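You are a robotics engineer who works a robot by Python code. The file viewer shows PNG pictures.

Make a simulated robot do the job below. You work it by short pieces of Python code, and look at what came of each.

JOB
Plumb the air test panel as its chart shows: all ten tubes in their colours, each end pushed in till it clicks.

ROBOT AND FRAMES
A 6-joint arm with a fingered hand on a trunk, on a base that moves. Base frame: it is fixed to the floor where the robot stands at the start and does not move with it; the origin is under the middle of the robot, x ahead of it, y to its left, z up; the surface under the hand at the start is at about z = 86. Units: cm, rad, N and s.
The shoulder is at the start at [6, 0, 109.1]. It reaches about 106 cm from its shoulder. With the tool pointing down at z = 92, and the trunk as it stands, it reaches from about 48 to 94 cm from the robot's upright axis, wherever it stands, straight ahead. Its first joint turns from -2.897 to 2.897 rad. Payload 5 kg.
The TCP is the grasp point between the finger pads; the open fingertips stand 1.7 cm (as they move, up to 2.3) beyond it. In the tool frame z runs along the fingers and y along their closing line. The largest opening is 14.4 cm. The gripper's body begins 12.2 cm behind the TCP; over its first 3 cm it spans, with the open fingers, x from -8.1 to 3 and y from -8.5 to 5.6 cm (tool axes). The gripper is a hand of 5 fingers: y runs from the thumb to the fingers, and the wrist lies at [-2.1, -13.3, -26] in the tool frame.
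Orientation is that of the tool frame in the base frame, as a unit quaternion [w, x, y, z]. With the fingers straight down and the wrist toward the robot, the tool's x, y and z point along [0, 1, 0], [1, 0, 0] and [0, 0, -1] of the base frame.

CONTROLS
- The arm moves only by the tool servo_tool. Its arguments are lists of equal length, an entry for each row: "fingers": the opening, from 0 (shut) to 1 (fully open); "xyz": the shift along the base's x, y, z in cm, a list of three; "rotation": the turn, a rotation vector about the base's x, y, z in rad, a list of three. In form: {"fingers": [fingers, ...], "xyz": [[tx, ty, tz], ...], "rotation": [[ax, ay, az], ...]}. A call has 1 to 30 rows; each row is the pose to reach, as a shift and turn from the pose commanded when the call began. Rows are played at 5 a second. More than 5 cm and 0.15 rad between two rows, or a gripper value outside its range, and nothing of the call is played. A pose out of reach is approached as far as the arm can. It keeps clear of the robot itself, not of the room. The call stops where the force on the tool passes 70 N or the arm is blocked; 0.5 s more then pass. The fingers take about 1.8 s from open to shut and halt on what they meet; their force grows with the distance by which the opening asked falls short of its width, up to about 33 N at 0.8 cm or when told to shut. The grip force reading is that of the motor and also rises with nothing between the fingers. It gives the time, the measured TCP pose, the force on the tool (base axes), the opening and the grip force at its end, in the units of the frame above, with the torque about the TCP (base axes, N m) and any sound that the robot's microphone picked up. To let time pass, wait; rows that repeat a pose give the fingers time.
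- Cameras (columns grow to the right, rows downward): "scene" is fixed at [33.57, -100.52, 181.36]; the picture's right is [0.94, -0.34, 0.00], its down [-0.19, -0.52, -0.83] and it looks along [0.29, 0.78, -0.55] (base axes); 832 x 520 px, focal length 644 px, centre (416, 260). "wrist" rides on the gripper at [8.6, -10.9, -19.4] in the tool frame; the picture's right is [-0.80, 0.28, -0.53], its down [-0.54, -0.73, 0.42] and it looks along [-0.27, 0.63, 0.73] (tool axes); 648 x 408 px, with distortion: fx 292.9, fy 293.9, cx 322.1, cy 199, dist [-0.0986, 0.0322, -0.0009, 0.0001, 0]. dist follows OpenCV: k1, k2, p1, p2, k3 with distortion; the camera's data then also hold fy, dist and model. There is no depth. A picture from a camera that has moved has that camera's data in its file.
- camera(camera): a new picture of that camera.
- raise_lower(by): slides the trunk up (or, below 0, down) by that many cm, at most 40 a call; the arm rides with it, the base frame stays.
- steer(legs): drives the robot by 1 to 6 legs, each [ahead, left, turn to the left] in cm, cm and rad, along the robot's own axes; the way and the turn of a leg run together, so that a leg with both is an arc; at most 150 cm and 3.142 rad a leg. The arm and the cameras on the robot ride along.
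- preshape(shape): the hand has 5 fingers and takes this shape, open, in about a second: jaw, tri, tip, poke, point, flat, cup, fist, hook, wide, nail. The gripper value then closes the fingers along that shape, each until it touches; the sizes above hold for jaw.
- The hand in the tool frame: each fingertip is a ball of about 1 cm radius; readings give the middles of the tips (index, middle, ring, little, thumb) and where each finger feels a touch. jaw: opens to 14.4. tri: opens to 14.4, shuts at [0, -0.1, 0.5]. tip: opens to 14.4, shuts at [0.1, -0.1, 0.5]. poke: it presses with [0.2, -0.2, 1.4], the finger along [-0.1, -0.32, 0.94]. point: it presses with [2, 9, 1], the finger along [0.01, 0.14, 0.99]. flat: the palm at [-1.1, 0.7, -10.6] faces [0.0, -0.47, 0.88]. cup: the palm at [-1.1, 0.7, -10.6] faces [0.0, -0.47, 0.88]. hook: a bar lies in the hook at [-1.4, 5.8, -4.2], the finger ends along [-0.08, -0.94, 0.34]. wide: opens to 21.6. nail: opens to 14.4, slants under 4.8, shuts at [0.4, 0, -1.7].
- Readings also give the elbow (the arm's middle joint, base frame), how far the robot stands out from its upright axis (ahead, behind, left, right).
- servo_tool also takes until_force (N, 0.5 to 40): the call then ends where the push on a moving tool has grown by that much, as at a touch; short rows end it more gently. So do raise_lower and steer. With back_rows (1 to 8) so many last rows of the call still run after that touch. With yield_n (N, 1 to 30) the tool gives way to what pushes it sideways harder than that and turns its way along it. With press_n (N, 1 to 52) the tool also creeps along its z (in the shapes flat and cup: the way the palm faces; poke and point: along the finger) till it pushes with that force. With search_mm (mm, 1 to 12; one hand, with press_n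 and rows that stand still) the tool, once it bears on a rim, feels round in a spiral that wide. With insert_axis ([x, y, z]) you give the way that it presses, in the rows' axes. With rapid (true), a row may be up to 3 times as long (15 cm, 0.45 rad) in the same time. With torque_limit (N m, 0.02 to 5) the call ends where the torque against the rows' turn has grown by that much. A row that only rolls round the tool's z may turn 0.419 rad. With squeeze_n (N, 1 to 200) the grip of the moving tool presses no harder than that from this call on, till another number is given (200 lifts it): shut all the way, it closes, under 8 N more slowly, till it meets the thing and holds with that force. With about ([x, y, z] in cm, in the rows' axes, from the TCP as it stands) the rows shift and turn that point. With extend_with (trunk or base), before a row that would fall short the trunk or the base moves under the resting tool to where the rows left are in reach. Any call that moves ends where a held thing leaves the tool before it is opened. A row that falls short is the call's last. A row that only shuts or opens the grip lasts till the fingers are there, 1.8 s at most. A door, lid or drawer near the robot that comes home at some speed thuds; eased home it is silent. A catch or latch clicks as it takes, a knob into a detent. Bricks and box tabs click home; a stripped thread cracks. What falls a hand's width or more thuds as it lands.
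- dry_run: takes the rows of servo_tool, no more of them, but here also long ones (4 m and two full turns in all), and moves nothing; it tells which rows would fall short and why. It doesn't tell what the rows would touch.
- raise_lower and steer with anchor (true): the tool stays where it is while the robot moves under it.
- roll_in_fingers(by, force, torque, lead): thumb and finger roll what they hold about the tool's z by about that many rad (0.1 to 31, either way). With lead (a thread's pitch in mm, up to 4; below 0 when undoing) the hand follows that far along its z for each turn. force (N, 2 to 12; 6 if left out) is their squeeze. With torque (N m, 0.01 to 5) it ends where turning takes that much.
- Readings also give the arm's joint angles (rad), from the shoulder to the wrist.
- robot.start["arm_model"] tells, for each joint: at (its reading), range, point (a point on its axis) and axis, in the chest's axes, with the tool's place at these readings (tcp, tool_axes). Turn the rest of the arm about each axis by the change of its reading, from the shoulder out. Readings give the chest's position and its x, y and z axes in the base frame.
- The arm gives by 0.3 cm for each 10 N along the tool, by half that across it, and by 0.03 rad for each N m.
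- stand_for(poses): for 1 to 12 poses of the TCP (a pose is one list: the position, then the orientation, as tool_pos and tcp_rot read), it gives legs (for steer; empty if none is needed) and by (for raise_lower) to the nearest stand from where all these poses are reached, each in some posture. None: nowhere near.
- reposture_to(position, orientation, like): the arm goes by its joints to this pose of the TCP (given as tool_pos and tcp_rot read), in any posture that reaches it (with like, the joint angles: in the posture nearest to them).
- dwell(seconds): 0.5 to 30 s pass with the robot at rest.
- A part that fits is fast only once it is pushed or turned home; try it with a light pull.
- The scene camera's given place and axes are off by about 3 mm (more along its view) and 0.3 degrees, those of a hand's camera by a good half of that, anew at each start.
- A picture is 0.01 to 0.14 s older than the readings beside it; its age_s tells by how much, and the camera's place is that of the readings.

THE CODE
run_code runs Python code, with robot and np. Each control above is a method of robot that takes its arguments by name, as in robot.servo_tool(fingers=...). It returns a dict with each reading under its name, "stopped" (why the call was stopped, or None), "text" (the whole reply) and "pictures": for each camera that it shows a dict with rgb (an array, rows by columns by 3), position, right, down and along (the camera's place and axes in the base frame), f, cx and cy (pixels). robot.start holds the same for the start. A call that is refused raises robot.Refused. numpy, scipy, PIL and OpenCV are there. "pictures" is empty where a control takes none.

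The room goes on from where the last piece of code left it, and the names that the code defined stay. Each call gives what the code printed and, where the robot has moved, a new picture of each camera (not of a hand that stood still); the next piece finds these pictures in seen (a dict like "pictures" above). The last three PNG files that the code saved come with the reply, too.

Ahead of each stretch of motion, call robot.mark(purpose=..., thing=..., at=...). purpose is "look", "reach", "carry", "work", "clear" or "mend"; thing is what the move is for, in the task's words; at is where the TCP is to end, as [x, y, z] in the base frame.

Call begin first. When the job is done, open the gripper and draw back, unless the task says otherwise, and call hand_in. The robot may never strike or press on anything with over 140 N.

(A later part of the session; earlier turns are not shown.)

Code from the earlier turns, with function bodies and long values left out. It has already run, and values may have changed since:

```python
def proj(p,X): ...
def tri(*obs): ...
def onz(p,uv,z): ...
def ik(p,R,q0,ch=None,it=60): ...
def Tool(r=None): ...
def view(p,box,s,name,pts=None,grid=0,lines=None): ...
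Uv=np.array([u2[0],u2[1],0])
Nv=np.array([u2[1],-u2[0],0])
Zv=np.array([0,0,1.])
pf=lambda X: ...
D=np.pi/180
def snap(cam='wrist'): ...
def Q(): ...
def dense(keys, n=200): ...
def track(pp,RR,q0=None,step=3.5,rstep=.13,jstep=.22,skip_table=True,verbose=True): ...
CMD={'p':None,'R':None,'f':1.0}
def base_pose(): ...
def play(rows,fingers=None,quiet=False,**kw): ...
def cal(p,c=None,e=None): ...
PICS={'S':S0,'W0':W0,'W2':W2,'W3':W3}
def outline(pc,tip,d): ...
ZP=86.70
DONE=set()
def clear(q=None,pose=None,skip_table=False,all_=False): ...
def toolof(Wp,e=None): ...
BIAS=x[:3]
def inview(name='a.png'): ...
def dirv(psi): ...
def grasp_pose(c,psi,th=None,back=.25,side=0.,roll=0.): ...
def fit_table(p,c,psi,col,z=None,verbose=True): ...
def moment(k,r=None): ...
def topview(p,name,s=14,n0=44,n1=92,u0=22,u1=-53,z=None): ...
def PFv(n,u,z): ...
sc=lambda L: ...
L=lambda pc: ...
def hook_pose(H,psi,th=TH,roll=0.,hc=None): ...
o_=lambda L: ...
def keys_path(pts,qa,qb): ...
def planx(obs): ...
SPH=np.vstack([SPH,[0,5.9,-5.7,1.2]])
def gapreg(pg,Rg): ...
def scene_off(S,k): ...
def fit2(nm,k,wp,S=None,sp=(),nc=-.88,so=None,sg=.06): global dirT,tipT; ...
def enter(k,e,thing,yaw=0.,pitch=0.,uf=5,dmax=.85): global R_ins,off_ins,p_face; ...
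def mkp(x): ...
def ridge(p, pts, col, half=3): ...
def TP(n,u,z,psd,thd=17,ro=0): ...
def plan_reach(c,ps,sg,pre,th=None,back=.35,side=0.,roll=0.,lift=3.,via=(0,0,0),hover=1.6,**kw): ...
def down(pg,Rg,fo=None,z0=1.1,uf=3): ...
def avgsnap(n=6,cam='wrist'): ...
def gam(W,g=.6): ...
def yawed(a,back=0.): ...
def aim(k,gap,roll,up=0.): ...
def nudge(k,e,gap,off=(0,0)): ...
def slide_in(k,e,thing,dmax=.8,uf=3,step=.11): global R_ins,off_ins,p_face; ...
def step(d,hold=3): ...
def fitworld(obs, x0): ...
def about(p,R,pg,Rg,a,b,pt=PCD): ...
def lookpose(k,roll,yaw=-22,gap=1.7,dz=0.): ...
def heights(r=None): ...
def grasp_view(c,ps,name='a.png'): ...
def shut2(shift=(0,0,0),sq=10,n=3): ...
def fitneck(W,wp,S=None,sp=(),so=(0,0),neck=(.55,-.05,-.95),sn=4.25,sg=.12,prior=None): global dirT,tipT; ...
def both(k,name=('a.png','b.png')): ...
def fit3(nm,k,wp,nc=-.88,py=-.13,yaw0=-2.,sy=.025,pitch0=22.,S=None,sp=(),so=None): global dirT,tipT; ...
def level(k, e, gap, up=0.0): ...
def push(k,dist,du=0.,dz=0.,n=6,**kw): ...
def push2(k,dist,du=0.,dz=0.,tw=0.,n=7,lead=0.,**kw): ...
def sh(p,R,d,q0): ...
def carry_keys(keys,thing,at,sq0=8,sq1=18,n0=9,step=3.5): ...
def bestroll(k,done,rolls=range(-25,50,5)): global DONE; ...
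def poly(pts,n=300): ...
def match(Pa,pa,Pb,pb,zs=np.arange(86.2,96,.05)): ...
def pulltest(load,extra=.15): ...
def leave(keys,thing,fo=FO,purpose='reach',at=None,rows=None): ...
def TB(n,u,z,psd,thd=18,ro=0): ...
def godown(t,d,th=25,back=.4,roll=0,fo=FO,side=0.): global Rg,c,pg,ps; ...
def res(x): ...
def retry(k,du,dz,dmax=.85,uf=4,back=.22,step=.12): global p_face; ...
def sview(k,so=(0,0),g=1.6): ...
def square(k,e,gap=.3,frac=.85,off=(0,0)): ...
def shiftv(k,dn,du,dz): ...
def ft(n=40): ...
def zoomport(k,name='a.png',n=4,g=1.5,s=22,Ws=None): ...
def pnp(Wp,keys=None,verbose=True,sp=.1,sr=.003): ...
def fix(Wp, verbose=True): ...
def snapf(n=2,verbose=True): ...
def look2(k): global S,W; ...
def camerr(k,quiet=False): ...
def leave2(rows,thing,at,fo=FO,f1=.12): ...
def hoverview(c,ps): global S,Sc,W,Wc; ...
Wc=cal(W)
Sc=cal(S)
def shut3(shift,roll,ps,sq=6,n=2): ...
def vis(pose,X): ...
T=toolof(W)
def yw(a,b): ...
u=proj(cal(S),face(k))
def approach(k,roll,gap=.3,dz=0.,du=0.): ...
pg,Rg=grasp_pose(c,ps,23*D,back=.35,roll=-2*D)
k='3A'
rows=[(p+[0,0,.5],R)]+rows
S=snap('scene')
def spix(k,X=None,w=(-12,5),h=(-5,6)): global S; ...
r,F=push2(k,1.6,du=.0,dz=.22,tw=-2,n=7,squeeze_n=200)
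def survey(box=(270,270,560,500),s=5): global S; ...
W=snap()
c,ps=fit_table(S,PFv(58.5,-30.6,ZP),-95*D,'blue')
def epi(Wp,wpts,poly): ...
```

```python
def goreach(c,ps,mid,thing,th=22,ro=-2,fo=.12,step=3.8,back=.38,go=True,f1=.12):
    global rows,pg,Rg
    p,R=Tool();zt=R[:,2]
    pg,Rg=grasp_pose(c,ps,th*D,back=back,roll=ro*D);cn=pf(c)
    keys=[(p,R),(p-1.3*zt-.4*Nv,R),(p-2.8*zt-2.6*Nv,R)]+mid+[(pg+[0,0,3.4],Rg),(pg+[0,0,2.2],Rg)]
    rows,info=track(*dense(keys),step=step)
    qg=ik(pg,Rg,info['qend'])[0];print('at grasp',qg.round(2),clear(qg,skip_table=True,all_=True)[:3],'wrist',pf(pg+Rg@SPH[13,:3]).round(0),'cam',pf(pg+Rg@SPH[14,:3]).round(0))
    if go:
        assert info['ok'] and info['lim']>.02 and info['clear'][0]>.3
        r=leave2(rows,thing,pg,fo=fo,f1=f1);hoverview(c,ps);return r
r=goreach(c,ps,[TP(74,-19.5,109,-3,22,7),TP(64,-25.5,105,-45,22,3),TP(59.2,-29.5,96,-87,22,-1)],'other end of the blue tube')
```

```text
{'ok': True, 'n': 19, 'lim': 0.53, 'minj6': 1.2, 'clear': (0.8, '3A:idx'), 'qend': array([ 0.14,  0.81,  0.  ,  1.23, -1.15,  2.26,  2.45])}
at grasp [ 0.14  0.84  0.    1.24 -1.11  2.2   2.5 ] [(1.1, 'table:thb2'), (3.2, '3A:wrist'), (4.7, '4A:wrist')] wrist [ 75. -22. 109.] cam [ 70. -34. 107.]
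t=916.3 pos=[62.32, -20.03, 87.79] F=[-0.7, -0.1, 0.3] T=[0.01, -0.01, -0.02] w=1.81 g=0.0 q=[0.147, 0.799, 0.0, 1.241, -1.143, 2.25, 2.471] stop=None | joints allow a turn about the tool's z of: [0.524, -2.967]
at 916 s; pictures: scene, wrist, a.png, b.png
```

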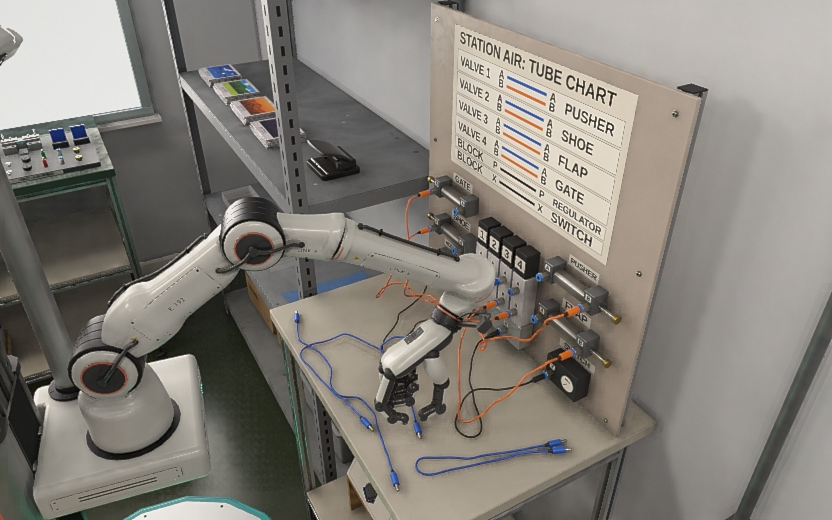

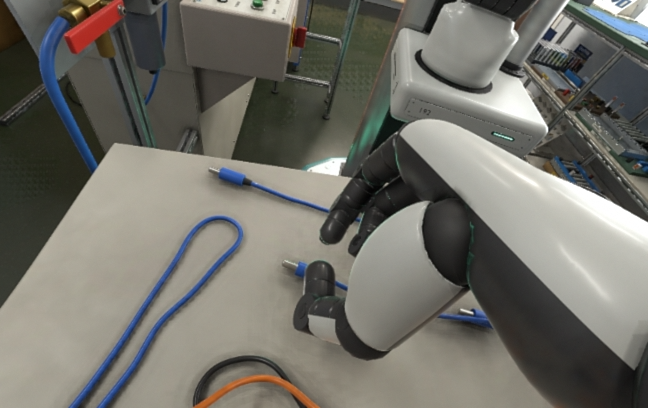

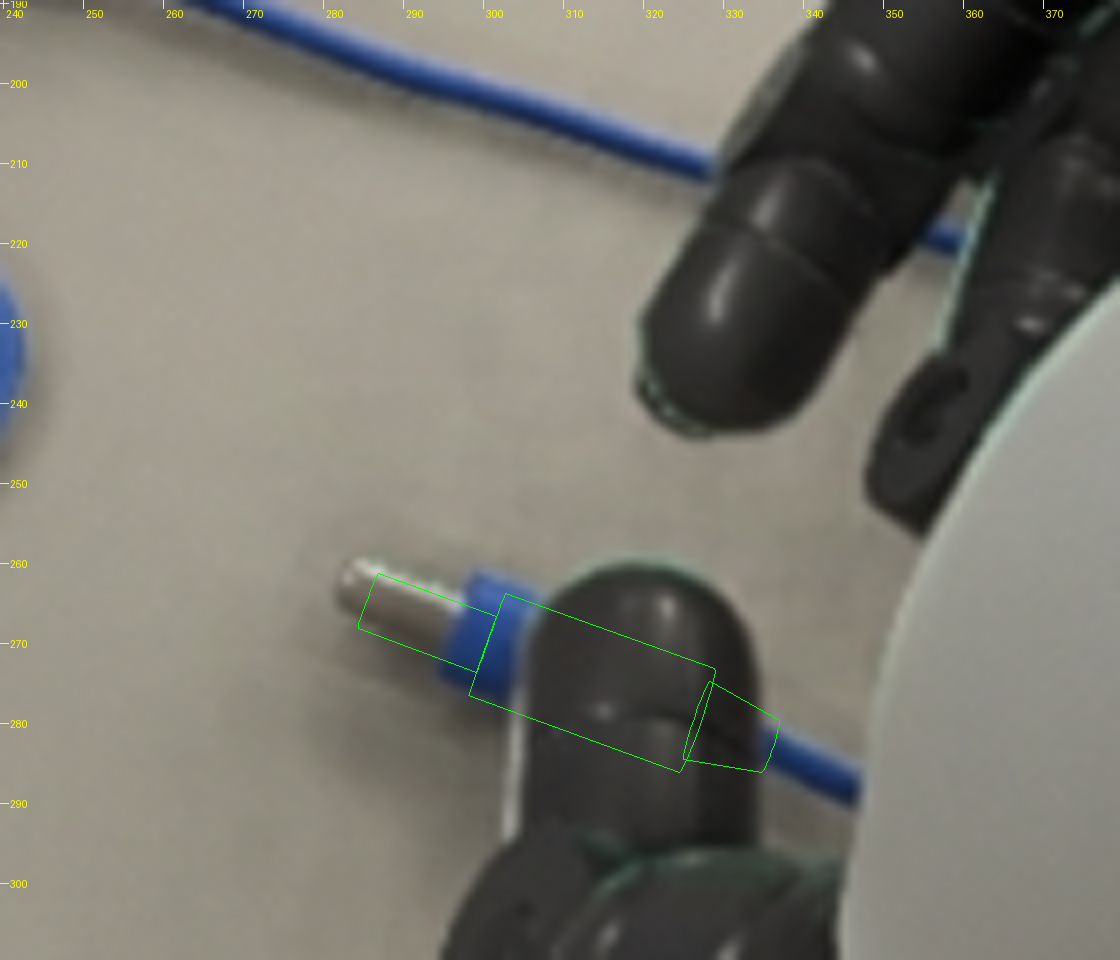

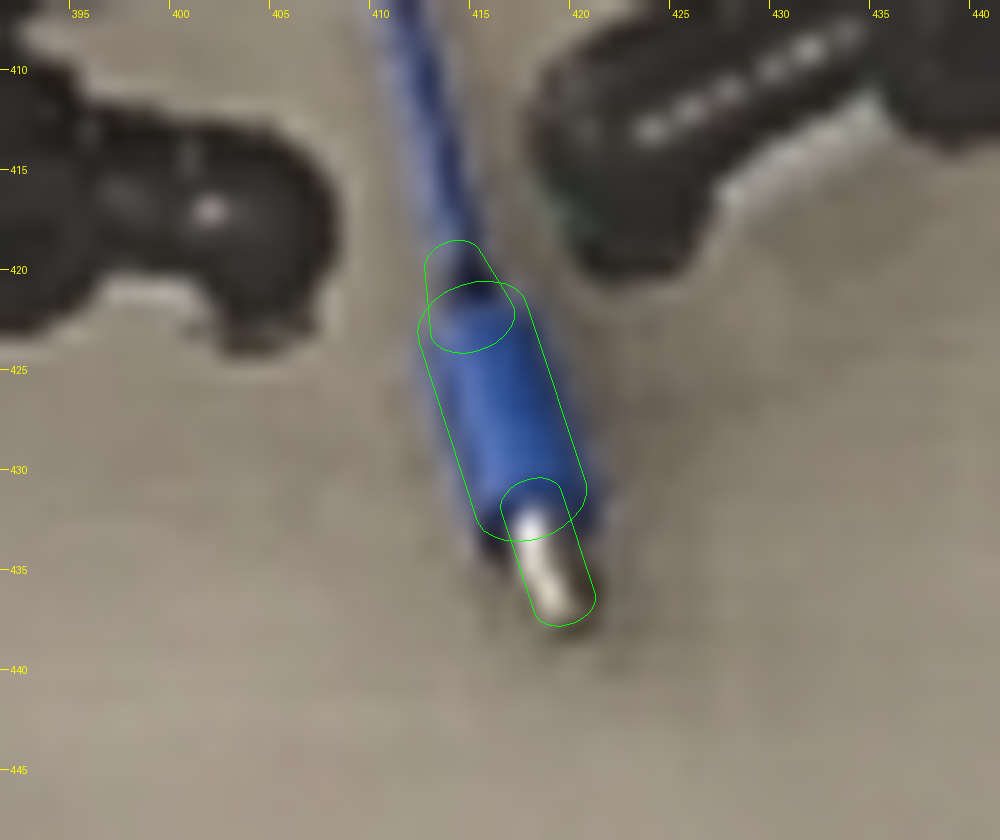

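```python
t,d=fitworld([(Wc,0,(282.7,262.2),.5),(Wc,1.3,(296.3,267.3),.4),(Wc,4.9,(336.8,282.8),.6),(Sc,1.3,(418.4,432.8),.5),(Sc,0,(419.8,437.2),.7),(Sc,3.6,(415.2,423.0),.7)],[*(c+2.45*dirv(ps)),ps,0])
W=godown(t,d,th=22,back=.4,fo=.12,roll=-2,side=.05)
```

```text
tip [ 58.04 -32.85  86.86] centre [ 58.7  -30.49  86.79] psi,pitch down [-96.2  -1.6] res [-1.6 -0.8  0.8  0.4  1.2  0.3 -0.1 -0.4  0.3  0.6  0.3  1.3]
cmd-cam [ 0.51  0.3  -0.1 ]
t=918.8 pos=[62.53, -20.26, 85.4] F=[-0.5, -1.0, 1.8] T=[0.0, -0.09, 0.01] w=1.81 g=0.1 q=[0.15, 0.831, 0.0, 1.246, -1.101, 2.185, 2.52] stop=stopped in row 9: the force on the tool changed by as much as was asked; the commanded pose now lies on the row's line, as far along as the tool got | touch: [-, -, -, -, [-0.4, -2.31, -0.83]] | joints allow a turn about the tool's z of: [0.524, -3.142] | stopped in row 9: the force on the tool changed by as much as was asked; the commanded pose now lies on the row's line, as far along as the tool got
ball heights [0.97, 0.98]
centre in tool [ 0.59 -0.32 -1.06] dir [ 0.94 -0.    0.35] back 0.24 [[0.4, 1.91, -1.58], [-1.23, -0.54, -6.66], [-3.53, -1.03, -7.9], [-5.18, -1.27, -8.77], [0.29, -1.94, -1.75]]
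at 919 s; pictures: scene, wrist, a.png
```

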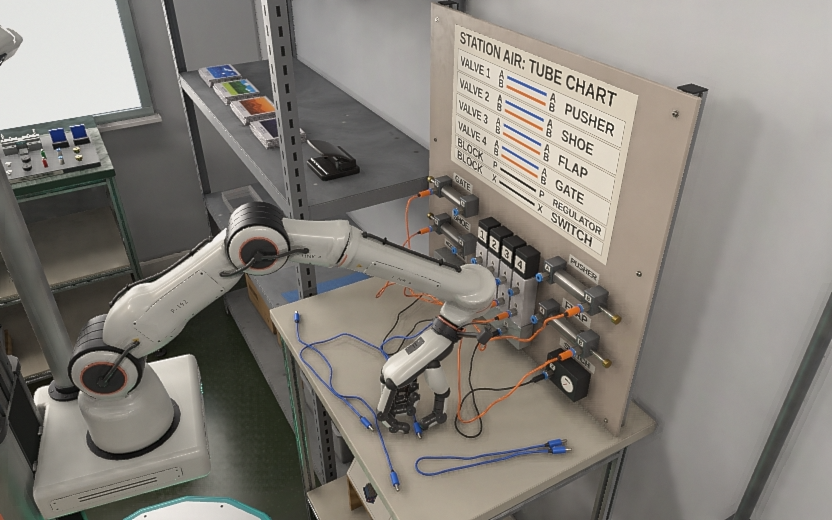

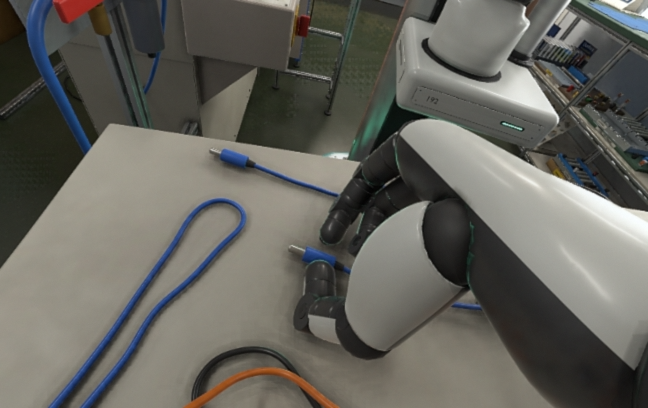

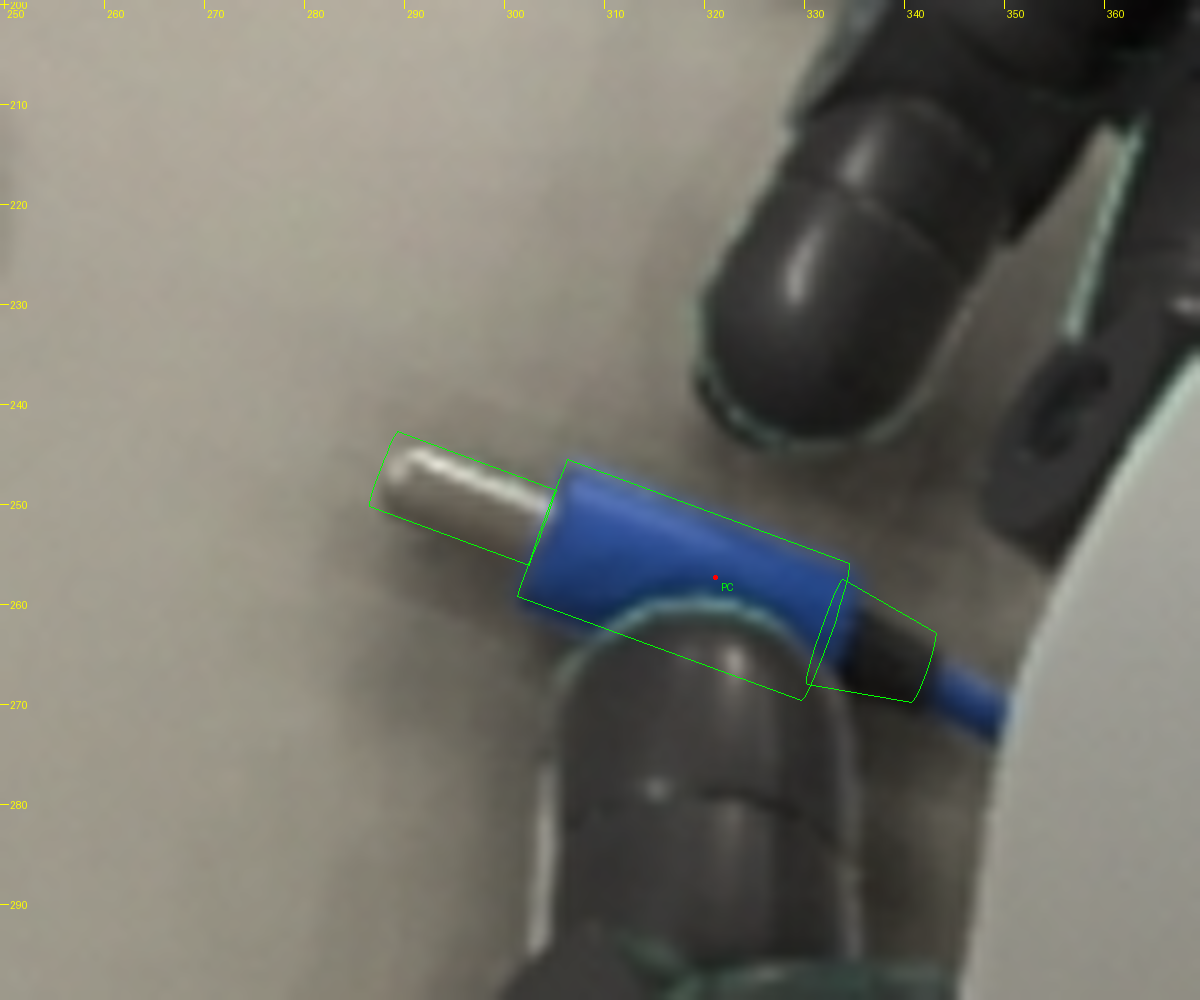

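```python
r=shut3(.14*np.cross(Zv,dirv(ps))-.16*dirv(ps),0,ps)
tipT=np.array([3.02,-.13,.12]);dirT=np.array([np.cos(21*D),0,np.sin(21*D)])
k='flapA';ro=-3
lp=lookpose(k,ro,yaw=-22,gap=1.3,dz=3.5);lp=(lp[0]+3*Uv,lp[1])
print('vis',vis(lp,lp[0]+BIAS+lp[1]@(tipT-1.3*dirT)),clear(ik(*lp,Q())[0],skip_table=True,all_=True))
p,R=Tool()
keys=[(p,R),(p+[0,0,1.2]-.2*Uv,R),(p+[0,0,2.6]-1.5*Uv-.2*Nv,R),TP(57.5,-38,92,-86,21),TP(58.5,-41.5,98,-64,21),TP(63,-38,105,-40,21,-1),TP(72,-29,107.5,-19,21,-2),TP(78,-26.3,106.6,-13,21,-3),lp]
rows,info=track(*dense(keys),step=3.4)
print([pf(x[0]).round(0).tolist() for x in rows]);assert info['ok'] and info['lim']>0 and info['clear'][0]>.4 and r['width']>.4
robot.mark(purpose='carry',thing='blue tube end to FLAP A',at=lp[0].tolist())
rows=[(p+[0,0,.5],R)]+rows;CMD['p']=None
r=play(rows[:12],0.0,squeeze_n=18);rest=rows[12:]
S=snap('scene');view(S,(270,270,560,500),5,'b.png',None,20);W=inview()
```

```text
t=919.7 pos=[62.65, -20.0, 85.54] F=[0.0, -0.6, 1.7] T=[0.01, -0.04, -0.01] w=0.74 g=5.8 q=[0.147, 0.836, 0.0, 1.237, -1.105, 2.194, 2.517] stop=None | touch: [[0.25, 0.39, -1.31], -, -, -, [-0.12, -1.28, -1.14]] | joints allow a turn about the tool's z of: [0.524, -3.142]
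[[0.49, 1.3, -1.59], [-1.23, -0.54, -6.66], [-3.53, -1.03, -7.9], [-5.18, -1.27, -8.77], [0.3, -1.56, -1.82]] [1.14, 1.2]
vis -0.13 [(2.4, 'panel:cam'), (2.9, '3A:thb2'), (3.0, '4A:thb2'), (3.1, 'parts:thb3')]
{'ok': True, 'n': 19, 'lim': 0.49, 'minj6': 1.57, 'clear': (1.0, 'table:thb2'), 'qend': array([-0.07,  0.61,  0.  ,  1.13, -1.28,  1.62,  1.65])}
[[58.0, -30.0, 87.0], [58.0, -33.0, 89.0], [58.0, -36.0, 90.0], [57.0, -38.0, 91.0], [57.0, -40.0, 93.0], [58.0, -41.0, 95.0], [58.0, -42.0, 97.0], [59.0, -41.0, 99.0], [60.0, -41.0, 101.0], [62.0, -39.0, 103.0], [63.0, -38.0, 104.0], [65.0, -35.0, 105.0], [67.0, -33.0, 106.0], [70.0, -31.0, 106.0], [72.0, -29.0, 106.0], [75.0, -28.0, 106.0], [78.0, -27.0, 106.0], [80.0, -26.0, 105.0], [81.0, -26.0, 105.0]]
t=922.6 pos=[68.85, -26.7, 104.09] F=[-0.1, -0.6, -1.0] T=[0.0, -0.01, -0.01] w=0.3 g=7.9 q=[0.152, 0.379, 0.0, 1.484, -1.272, 1.686, 1.866] stop=None | touch: [[0.56, 0.55, -1.18], -, -, -, [0.44, -0.6, -1.06]] | joints allow a turn about the tool's z of: [1.92, -1.571]
at 924 s; pictures: scene, wrist, b.png, a.png
```

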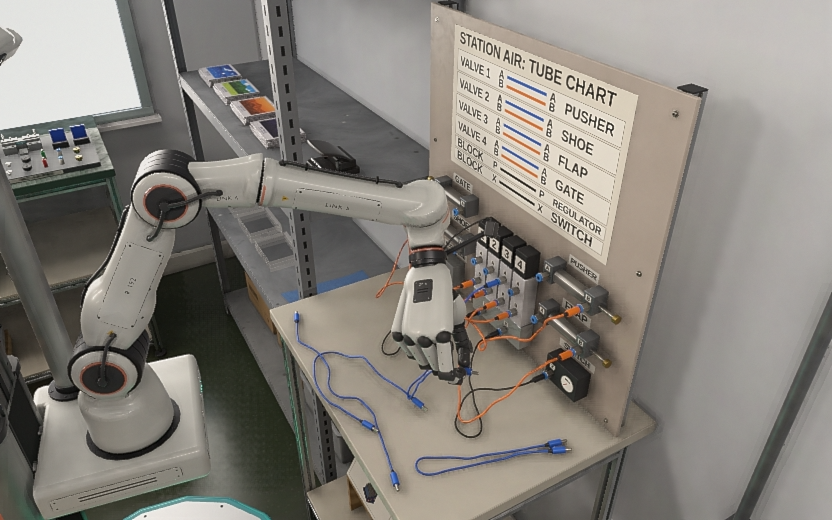

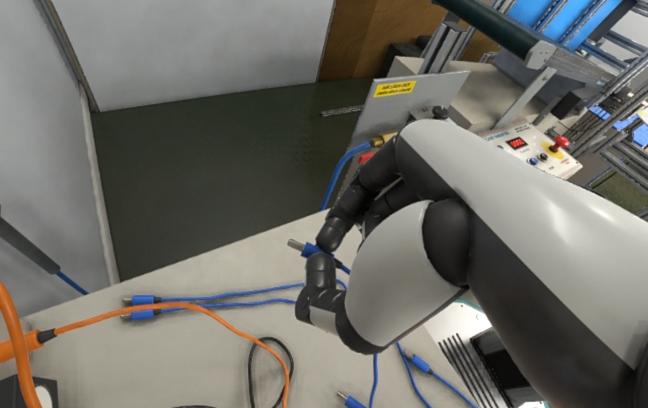

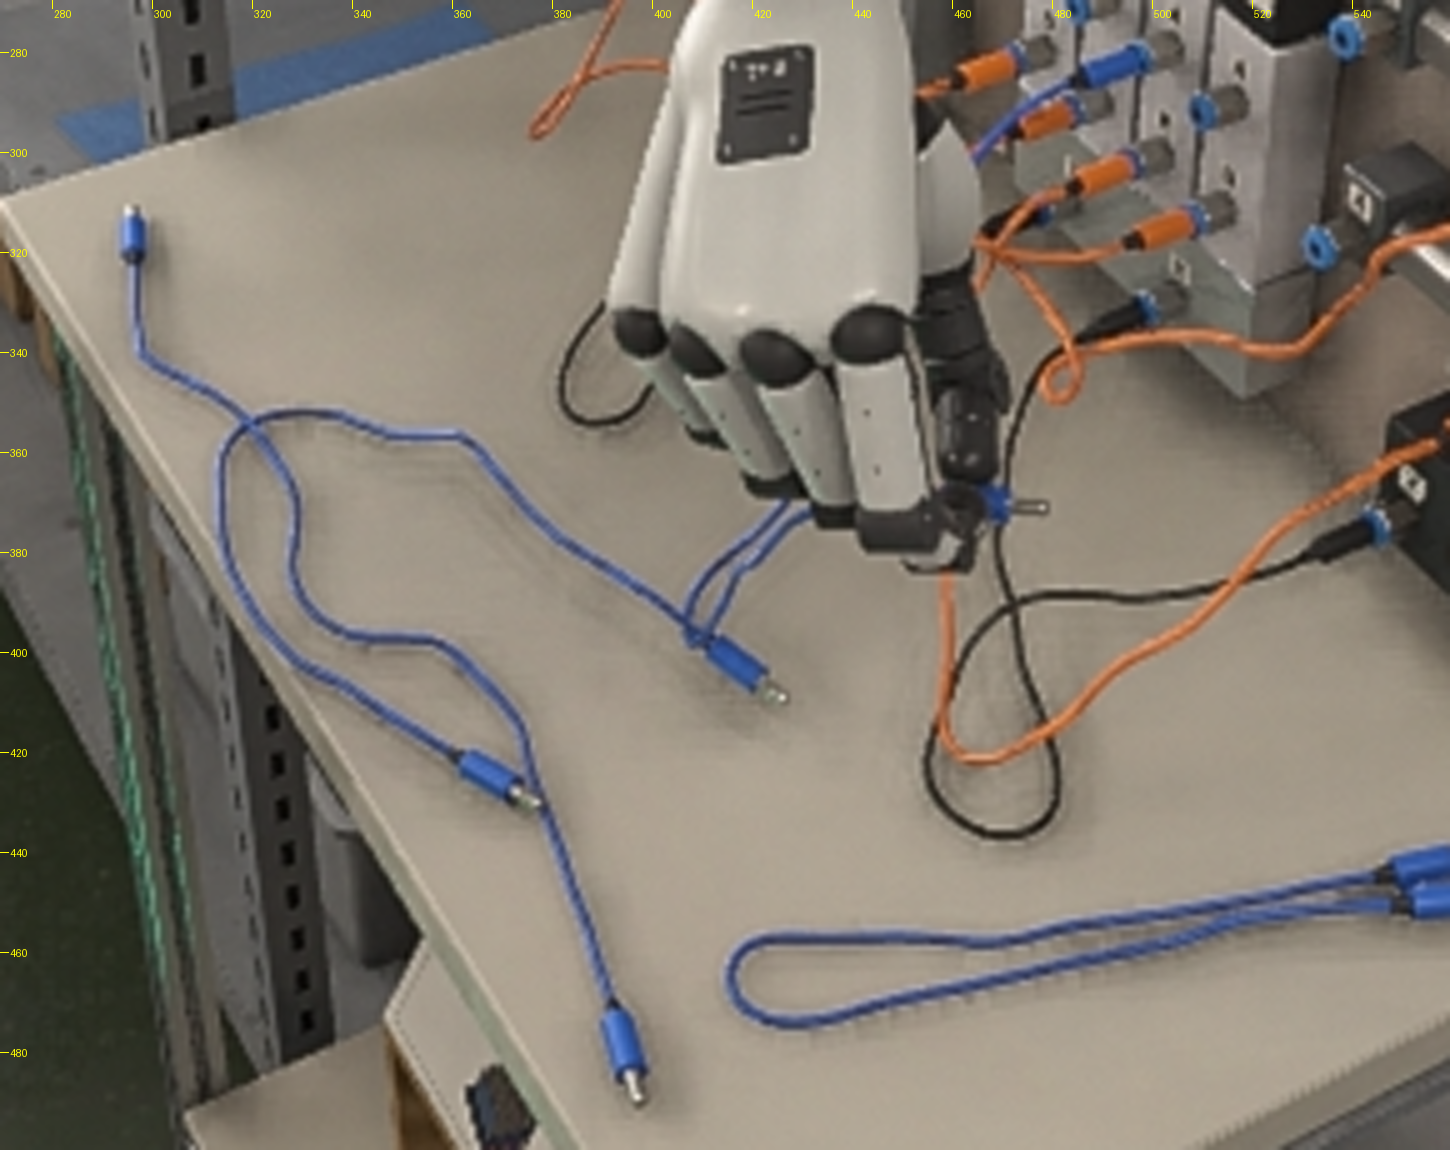

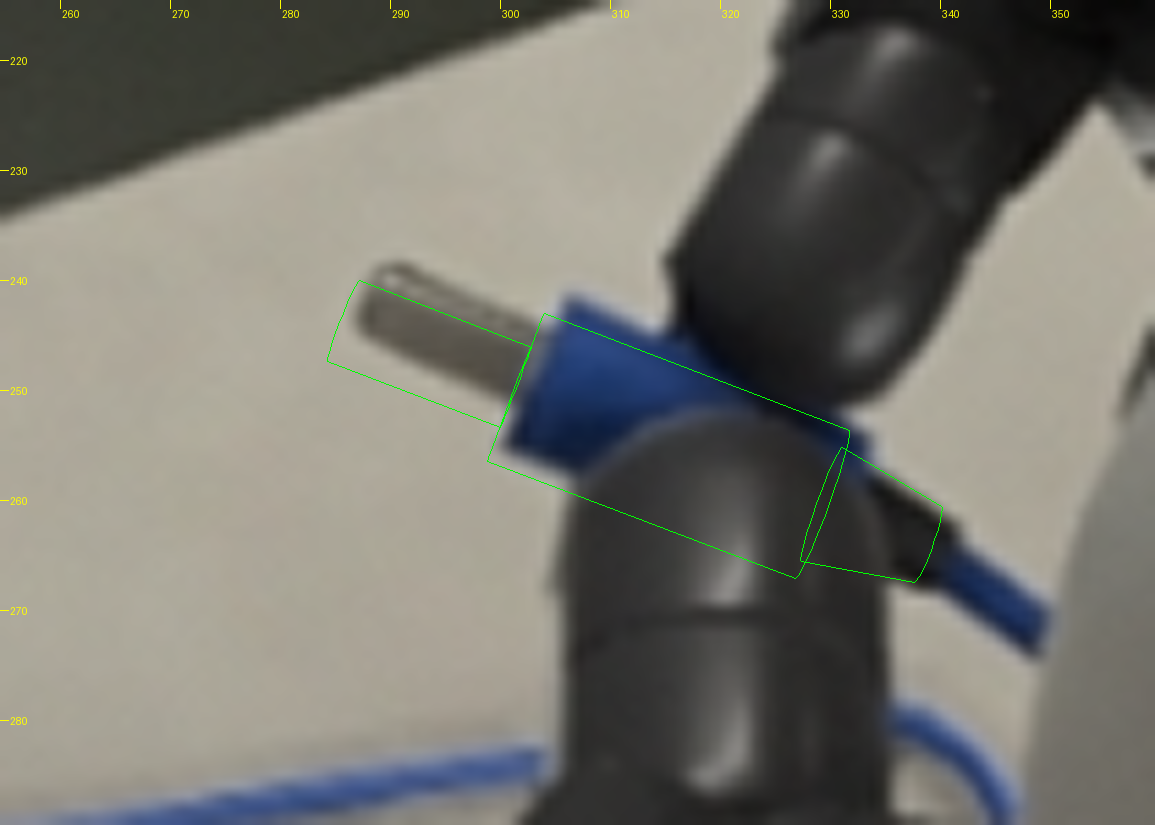

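```python
Ss=[snap('scene') for i in range(4)];S=dict(Ss[0]);S['rgb']=np.mean([s_['rgb'] for s_ in Ss],0).round().astype(np.uint8)
view(S,(390,360,450,425),18,'b.png',None,5);W=snap();view(W,(320,330,470,408),9,'a.png',None,10)
```

```text
at 925 s; pictures: b.png, a.png
```

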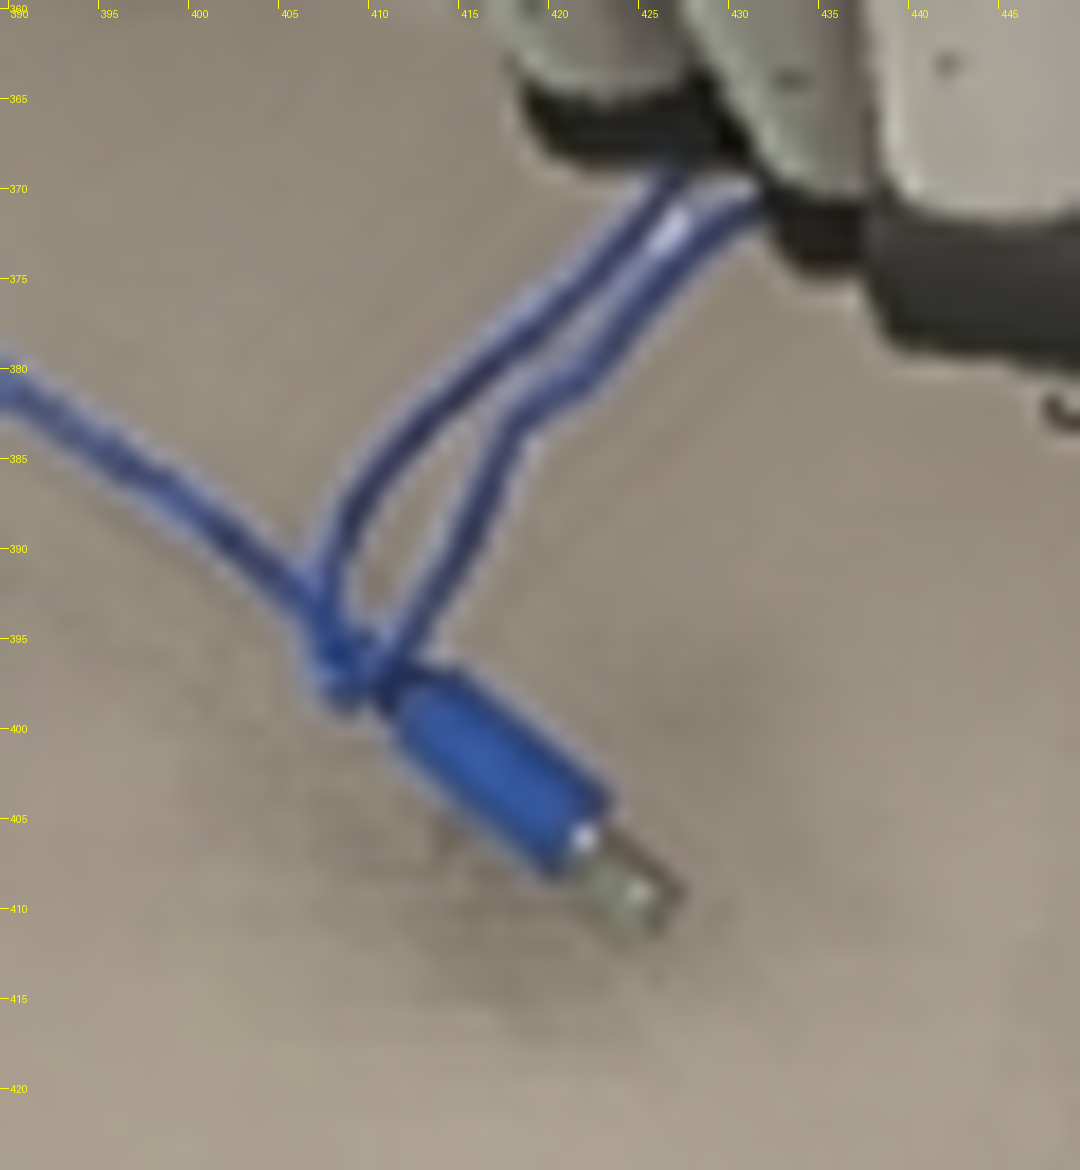

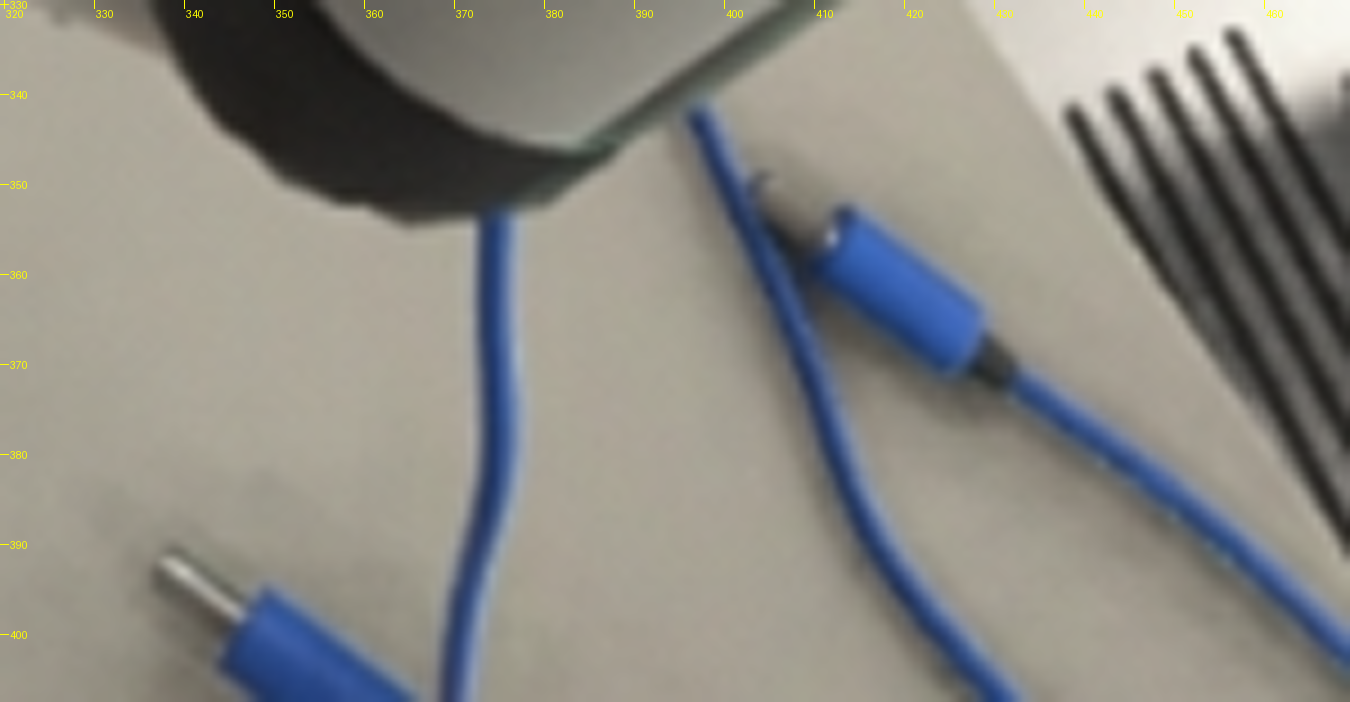

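```python
print(pf(tri((cal(S),(421.5,406)),(cal(W),(346.5,399)))) if True else 0)
W=snapf();PICS['a']=W;T=toolof(W);u=proj(cal(S),T[0]+T[1]@tipT);view(S,(u[0]-22,u[1]-14,u[0]+22,u[1]+14),24,'b.png',None,5,outline(cal(S),T[0]+T[1]@tipT,T[1]@dirT));view(W,(255,215,360,290),11,'a.png',None,10,outline(cal(W),T[0]+T[1]@tipT,T[1]@dirT))
```

```text
Traceback (most recent call last):
  File "code494", line 1, in <module>
    print(pf(tri((cal(S),(421.5,406)),(cal(W),(346.5,399)))) if True else 0)
          ~~^^^^^^^^^^^^^^^^^^^^^^^^^^^^^^^^^^^^^^^^^^^^^^^^
  File "code7", line 11, in <lambda>
    pf=lambda X:np.array([X@Nv,X@Uv,X[2]])
                          ~^~~
ValueError: setting an array element with a sequence. The requested array has an inhomogeneous shape after 1 dimensions. The detected shape was (2,) + inhomogeneous part.
at 925 s; pictures: none, as the robot has not moved
```

```python
o=tri((cal(S),(421.5,406)),(cal(W),(346.5,399)));print(pf(o[0]),o[1])
W=snapf();PICS['a']=W;T=toolof(W);u=proj(cal(S),T[0]+T[1]@tipT);view(S,(u[0]-22,u[1]-14,u[0]+22,u[1]+14),24,'b.png',None,5,outline(cal(S),T[0]+T[1]@tipT,T[1]@dirT));view(W,(255,215,360,290),11,'a.png',None,10,outline(cal(W),T[0]+T[1]@tipT,T[1]@dirT))
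```

```text
[ 62.02 -26.55  87.48] [0.02, 0.02]
pose-cmd: cam [-0.01 -0.13 -0.16] reading [ 0.09 -0.05 -0.25] fixed [ 0.03 -0.09 -0.2 ]
at 925 s; pictures: b.png, a.png
```

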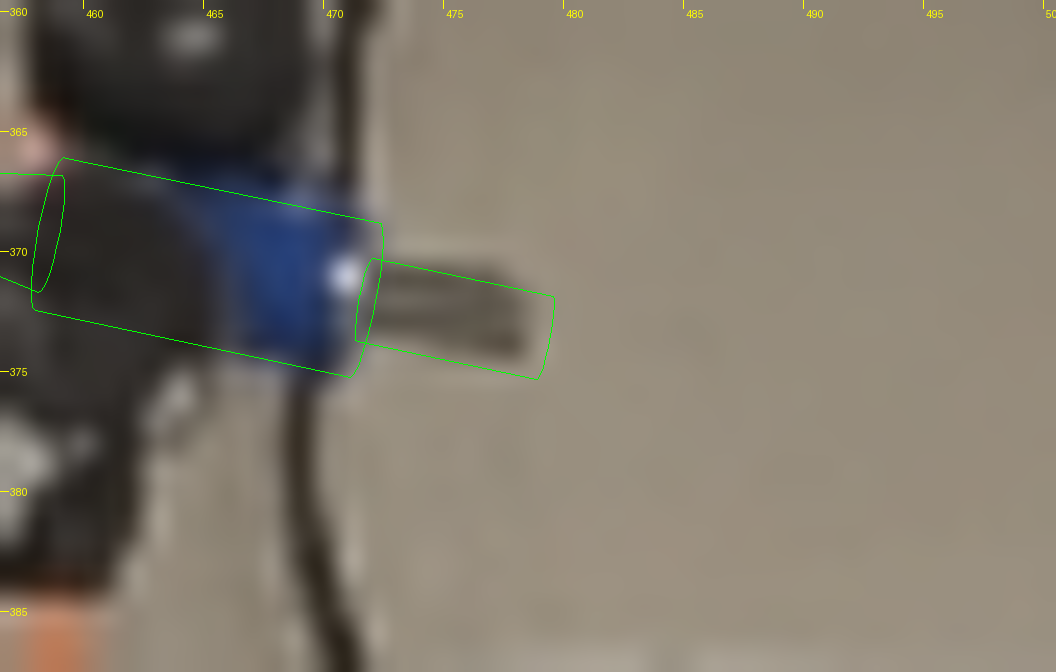

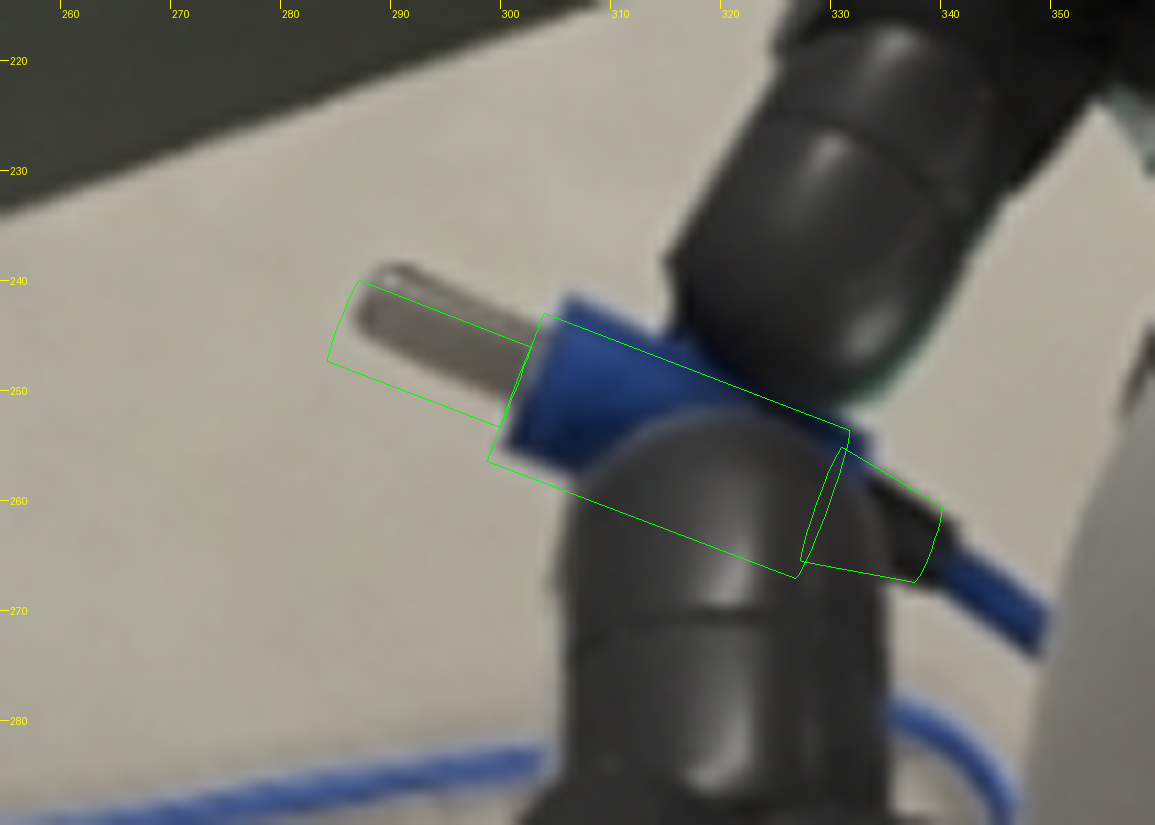

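```python
tipT=np.array([2.85,-.05,-.08]);dirT=np.array([np.cos(19*D),0,np.sin(19*D)])
lp=lookpose(k,ro,yaw=-25,gap=1.7,dz=3.5);lp=(lp[0]+3*Uv,lp[1])
print('vis',vis(lp,lp[0]+BIAS+lp[1]@(tipT-.6*dirT)),clear(ik(*lp,Q())[0],skip_table=True,all_=True))
p,R=base_pose()
rows,info=track(*dense([(p,R),TP(72,-29,107.5,-20,20,-2),TP(77.5,-26,106.8,-16,19,-3),lp]),step=3)
assert info['ok'] and info['clear'][0]>.8
r=play(rows+[rows[-1]],0.0)
look2(k);spix(k)
```

```text
vis 0.51 [(1.3, 'panel:cam'), (2.7, 'parts:thb3'), (2.9, '3A:thb2'), (2.9, '4A:thb2')]
{'ok': True, 'n': 10, 'lim': 1.0, 'minj6': 1.63, 'clear': (1.3, 'panel:cam'), 'qend': array([-0.07,  0.66,  0.  ,  1.04, -1.31,  1.74,  1.58])}
t=927.6 pos=[83.89, -12.35, 104.83] F=[-0.4, 0.5, -1.1] T=[-0.03, -0.05, -0.02] w=0.27 g=8.3 q=[-0.07, 0.663, 0.0, 1.037, -1.306, 1.744, 1.585] stop=None | touch: [[0.26, 0.47, -1.28], -, -, -, [0.35, -0.62, -1.01]] | joints allow a turn about the tool's z of: [0.524, -1.396]
pose-cmd: cam [ 0.   -0.1  -0.14] reading [-0.01  0.08 -0.16] fixed [ 0.03 -0.05 -0.17]
[[0.54, 1.07, -1.58], [-1.23, -0.28, -8.4], [-3.64, -0.59, -9.22], [-5.34, -0.73, -10.0], [0.42, -1.41, -1.8]] so [-0.08 -0.01]
model tip [518.35 300.45] front [511.75 300.77]
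    [506 507 508 509 510 511 512 513 514 515 516 517 518 519 520 521 522]
295 [164 162 160 157 153 120  81  92 102 128 123 123 129 129 124 127 124]
296 [163 163 160 157 154 125 147 147 129 130 125 127 126 131 128 130 128]
297 [165 165 162 157 137 105 147 149 141 128 123 132 130 131 131 132 134]
298 [166 165 149 131  66  58 106 146 144 137 124 123 129 135 136 134 135]
299 [129 103  79  66  62  58  72 133 127 124 120 120 121 141 139 137 134]
300 [ 71  69  75  79  83  74 102 221 237 239 242 241 217 150 139 145 133]
301 [ 70  71  71  72  69  62  58 105 115 114 113 114 112 136 147 149 137]
302 [ 61  59  59  58  55  51  46  97 139 146 149 153 149 154 152 155 148]
303 [ 54  53  53  54  51  46  68 139 152 114 154 156 153 155 156 160 150]
304 [ 51  50  50  50  49  48  96 156 141 103 112 158 155 157 158 159 148]
305 [ 46  46  44  44  41  42  89 158 136 101  75 168 154 152 155 158 145]
at 928 s; pictures: scene, wrist, a.png, b.png, c.png
```

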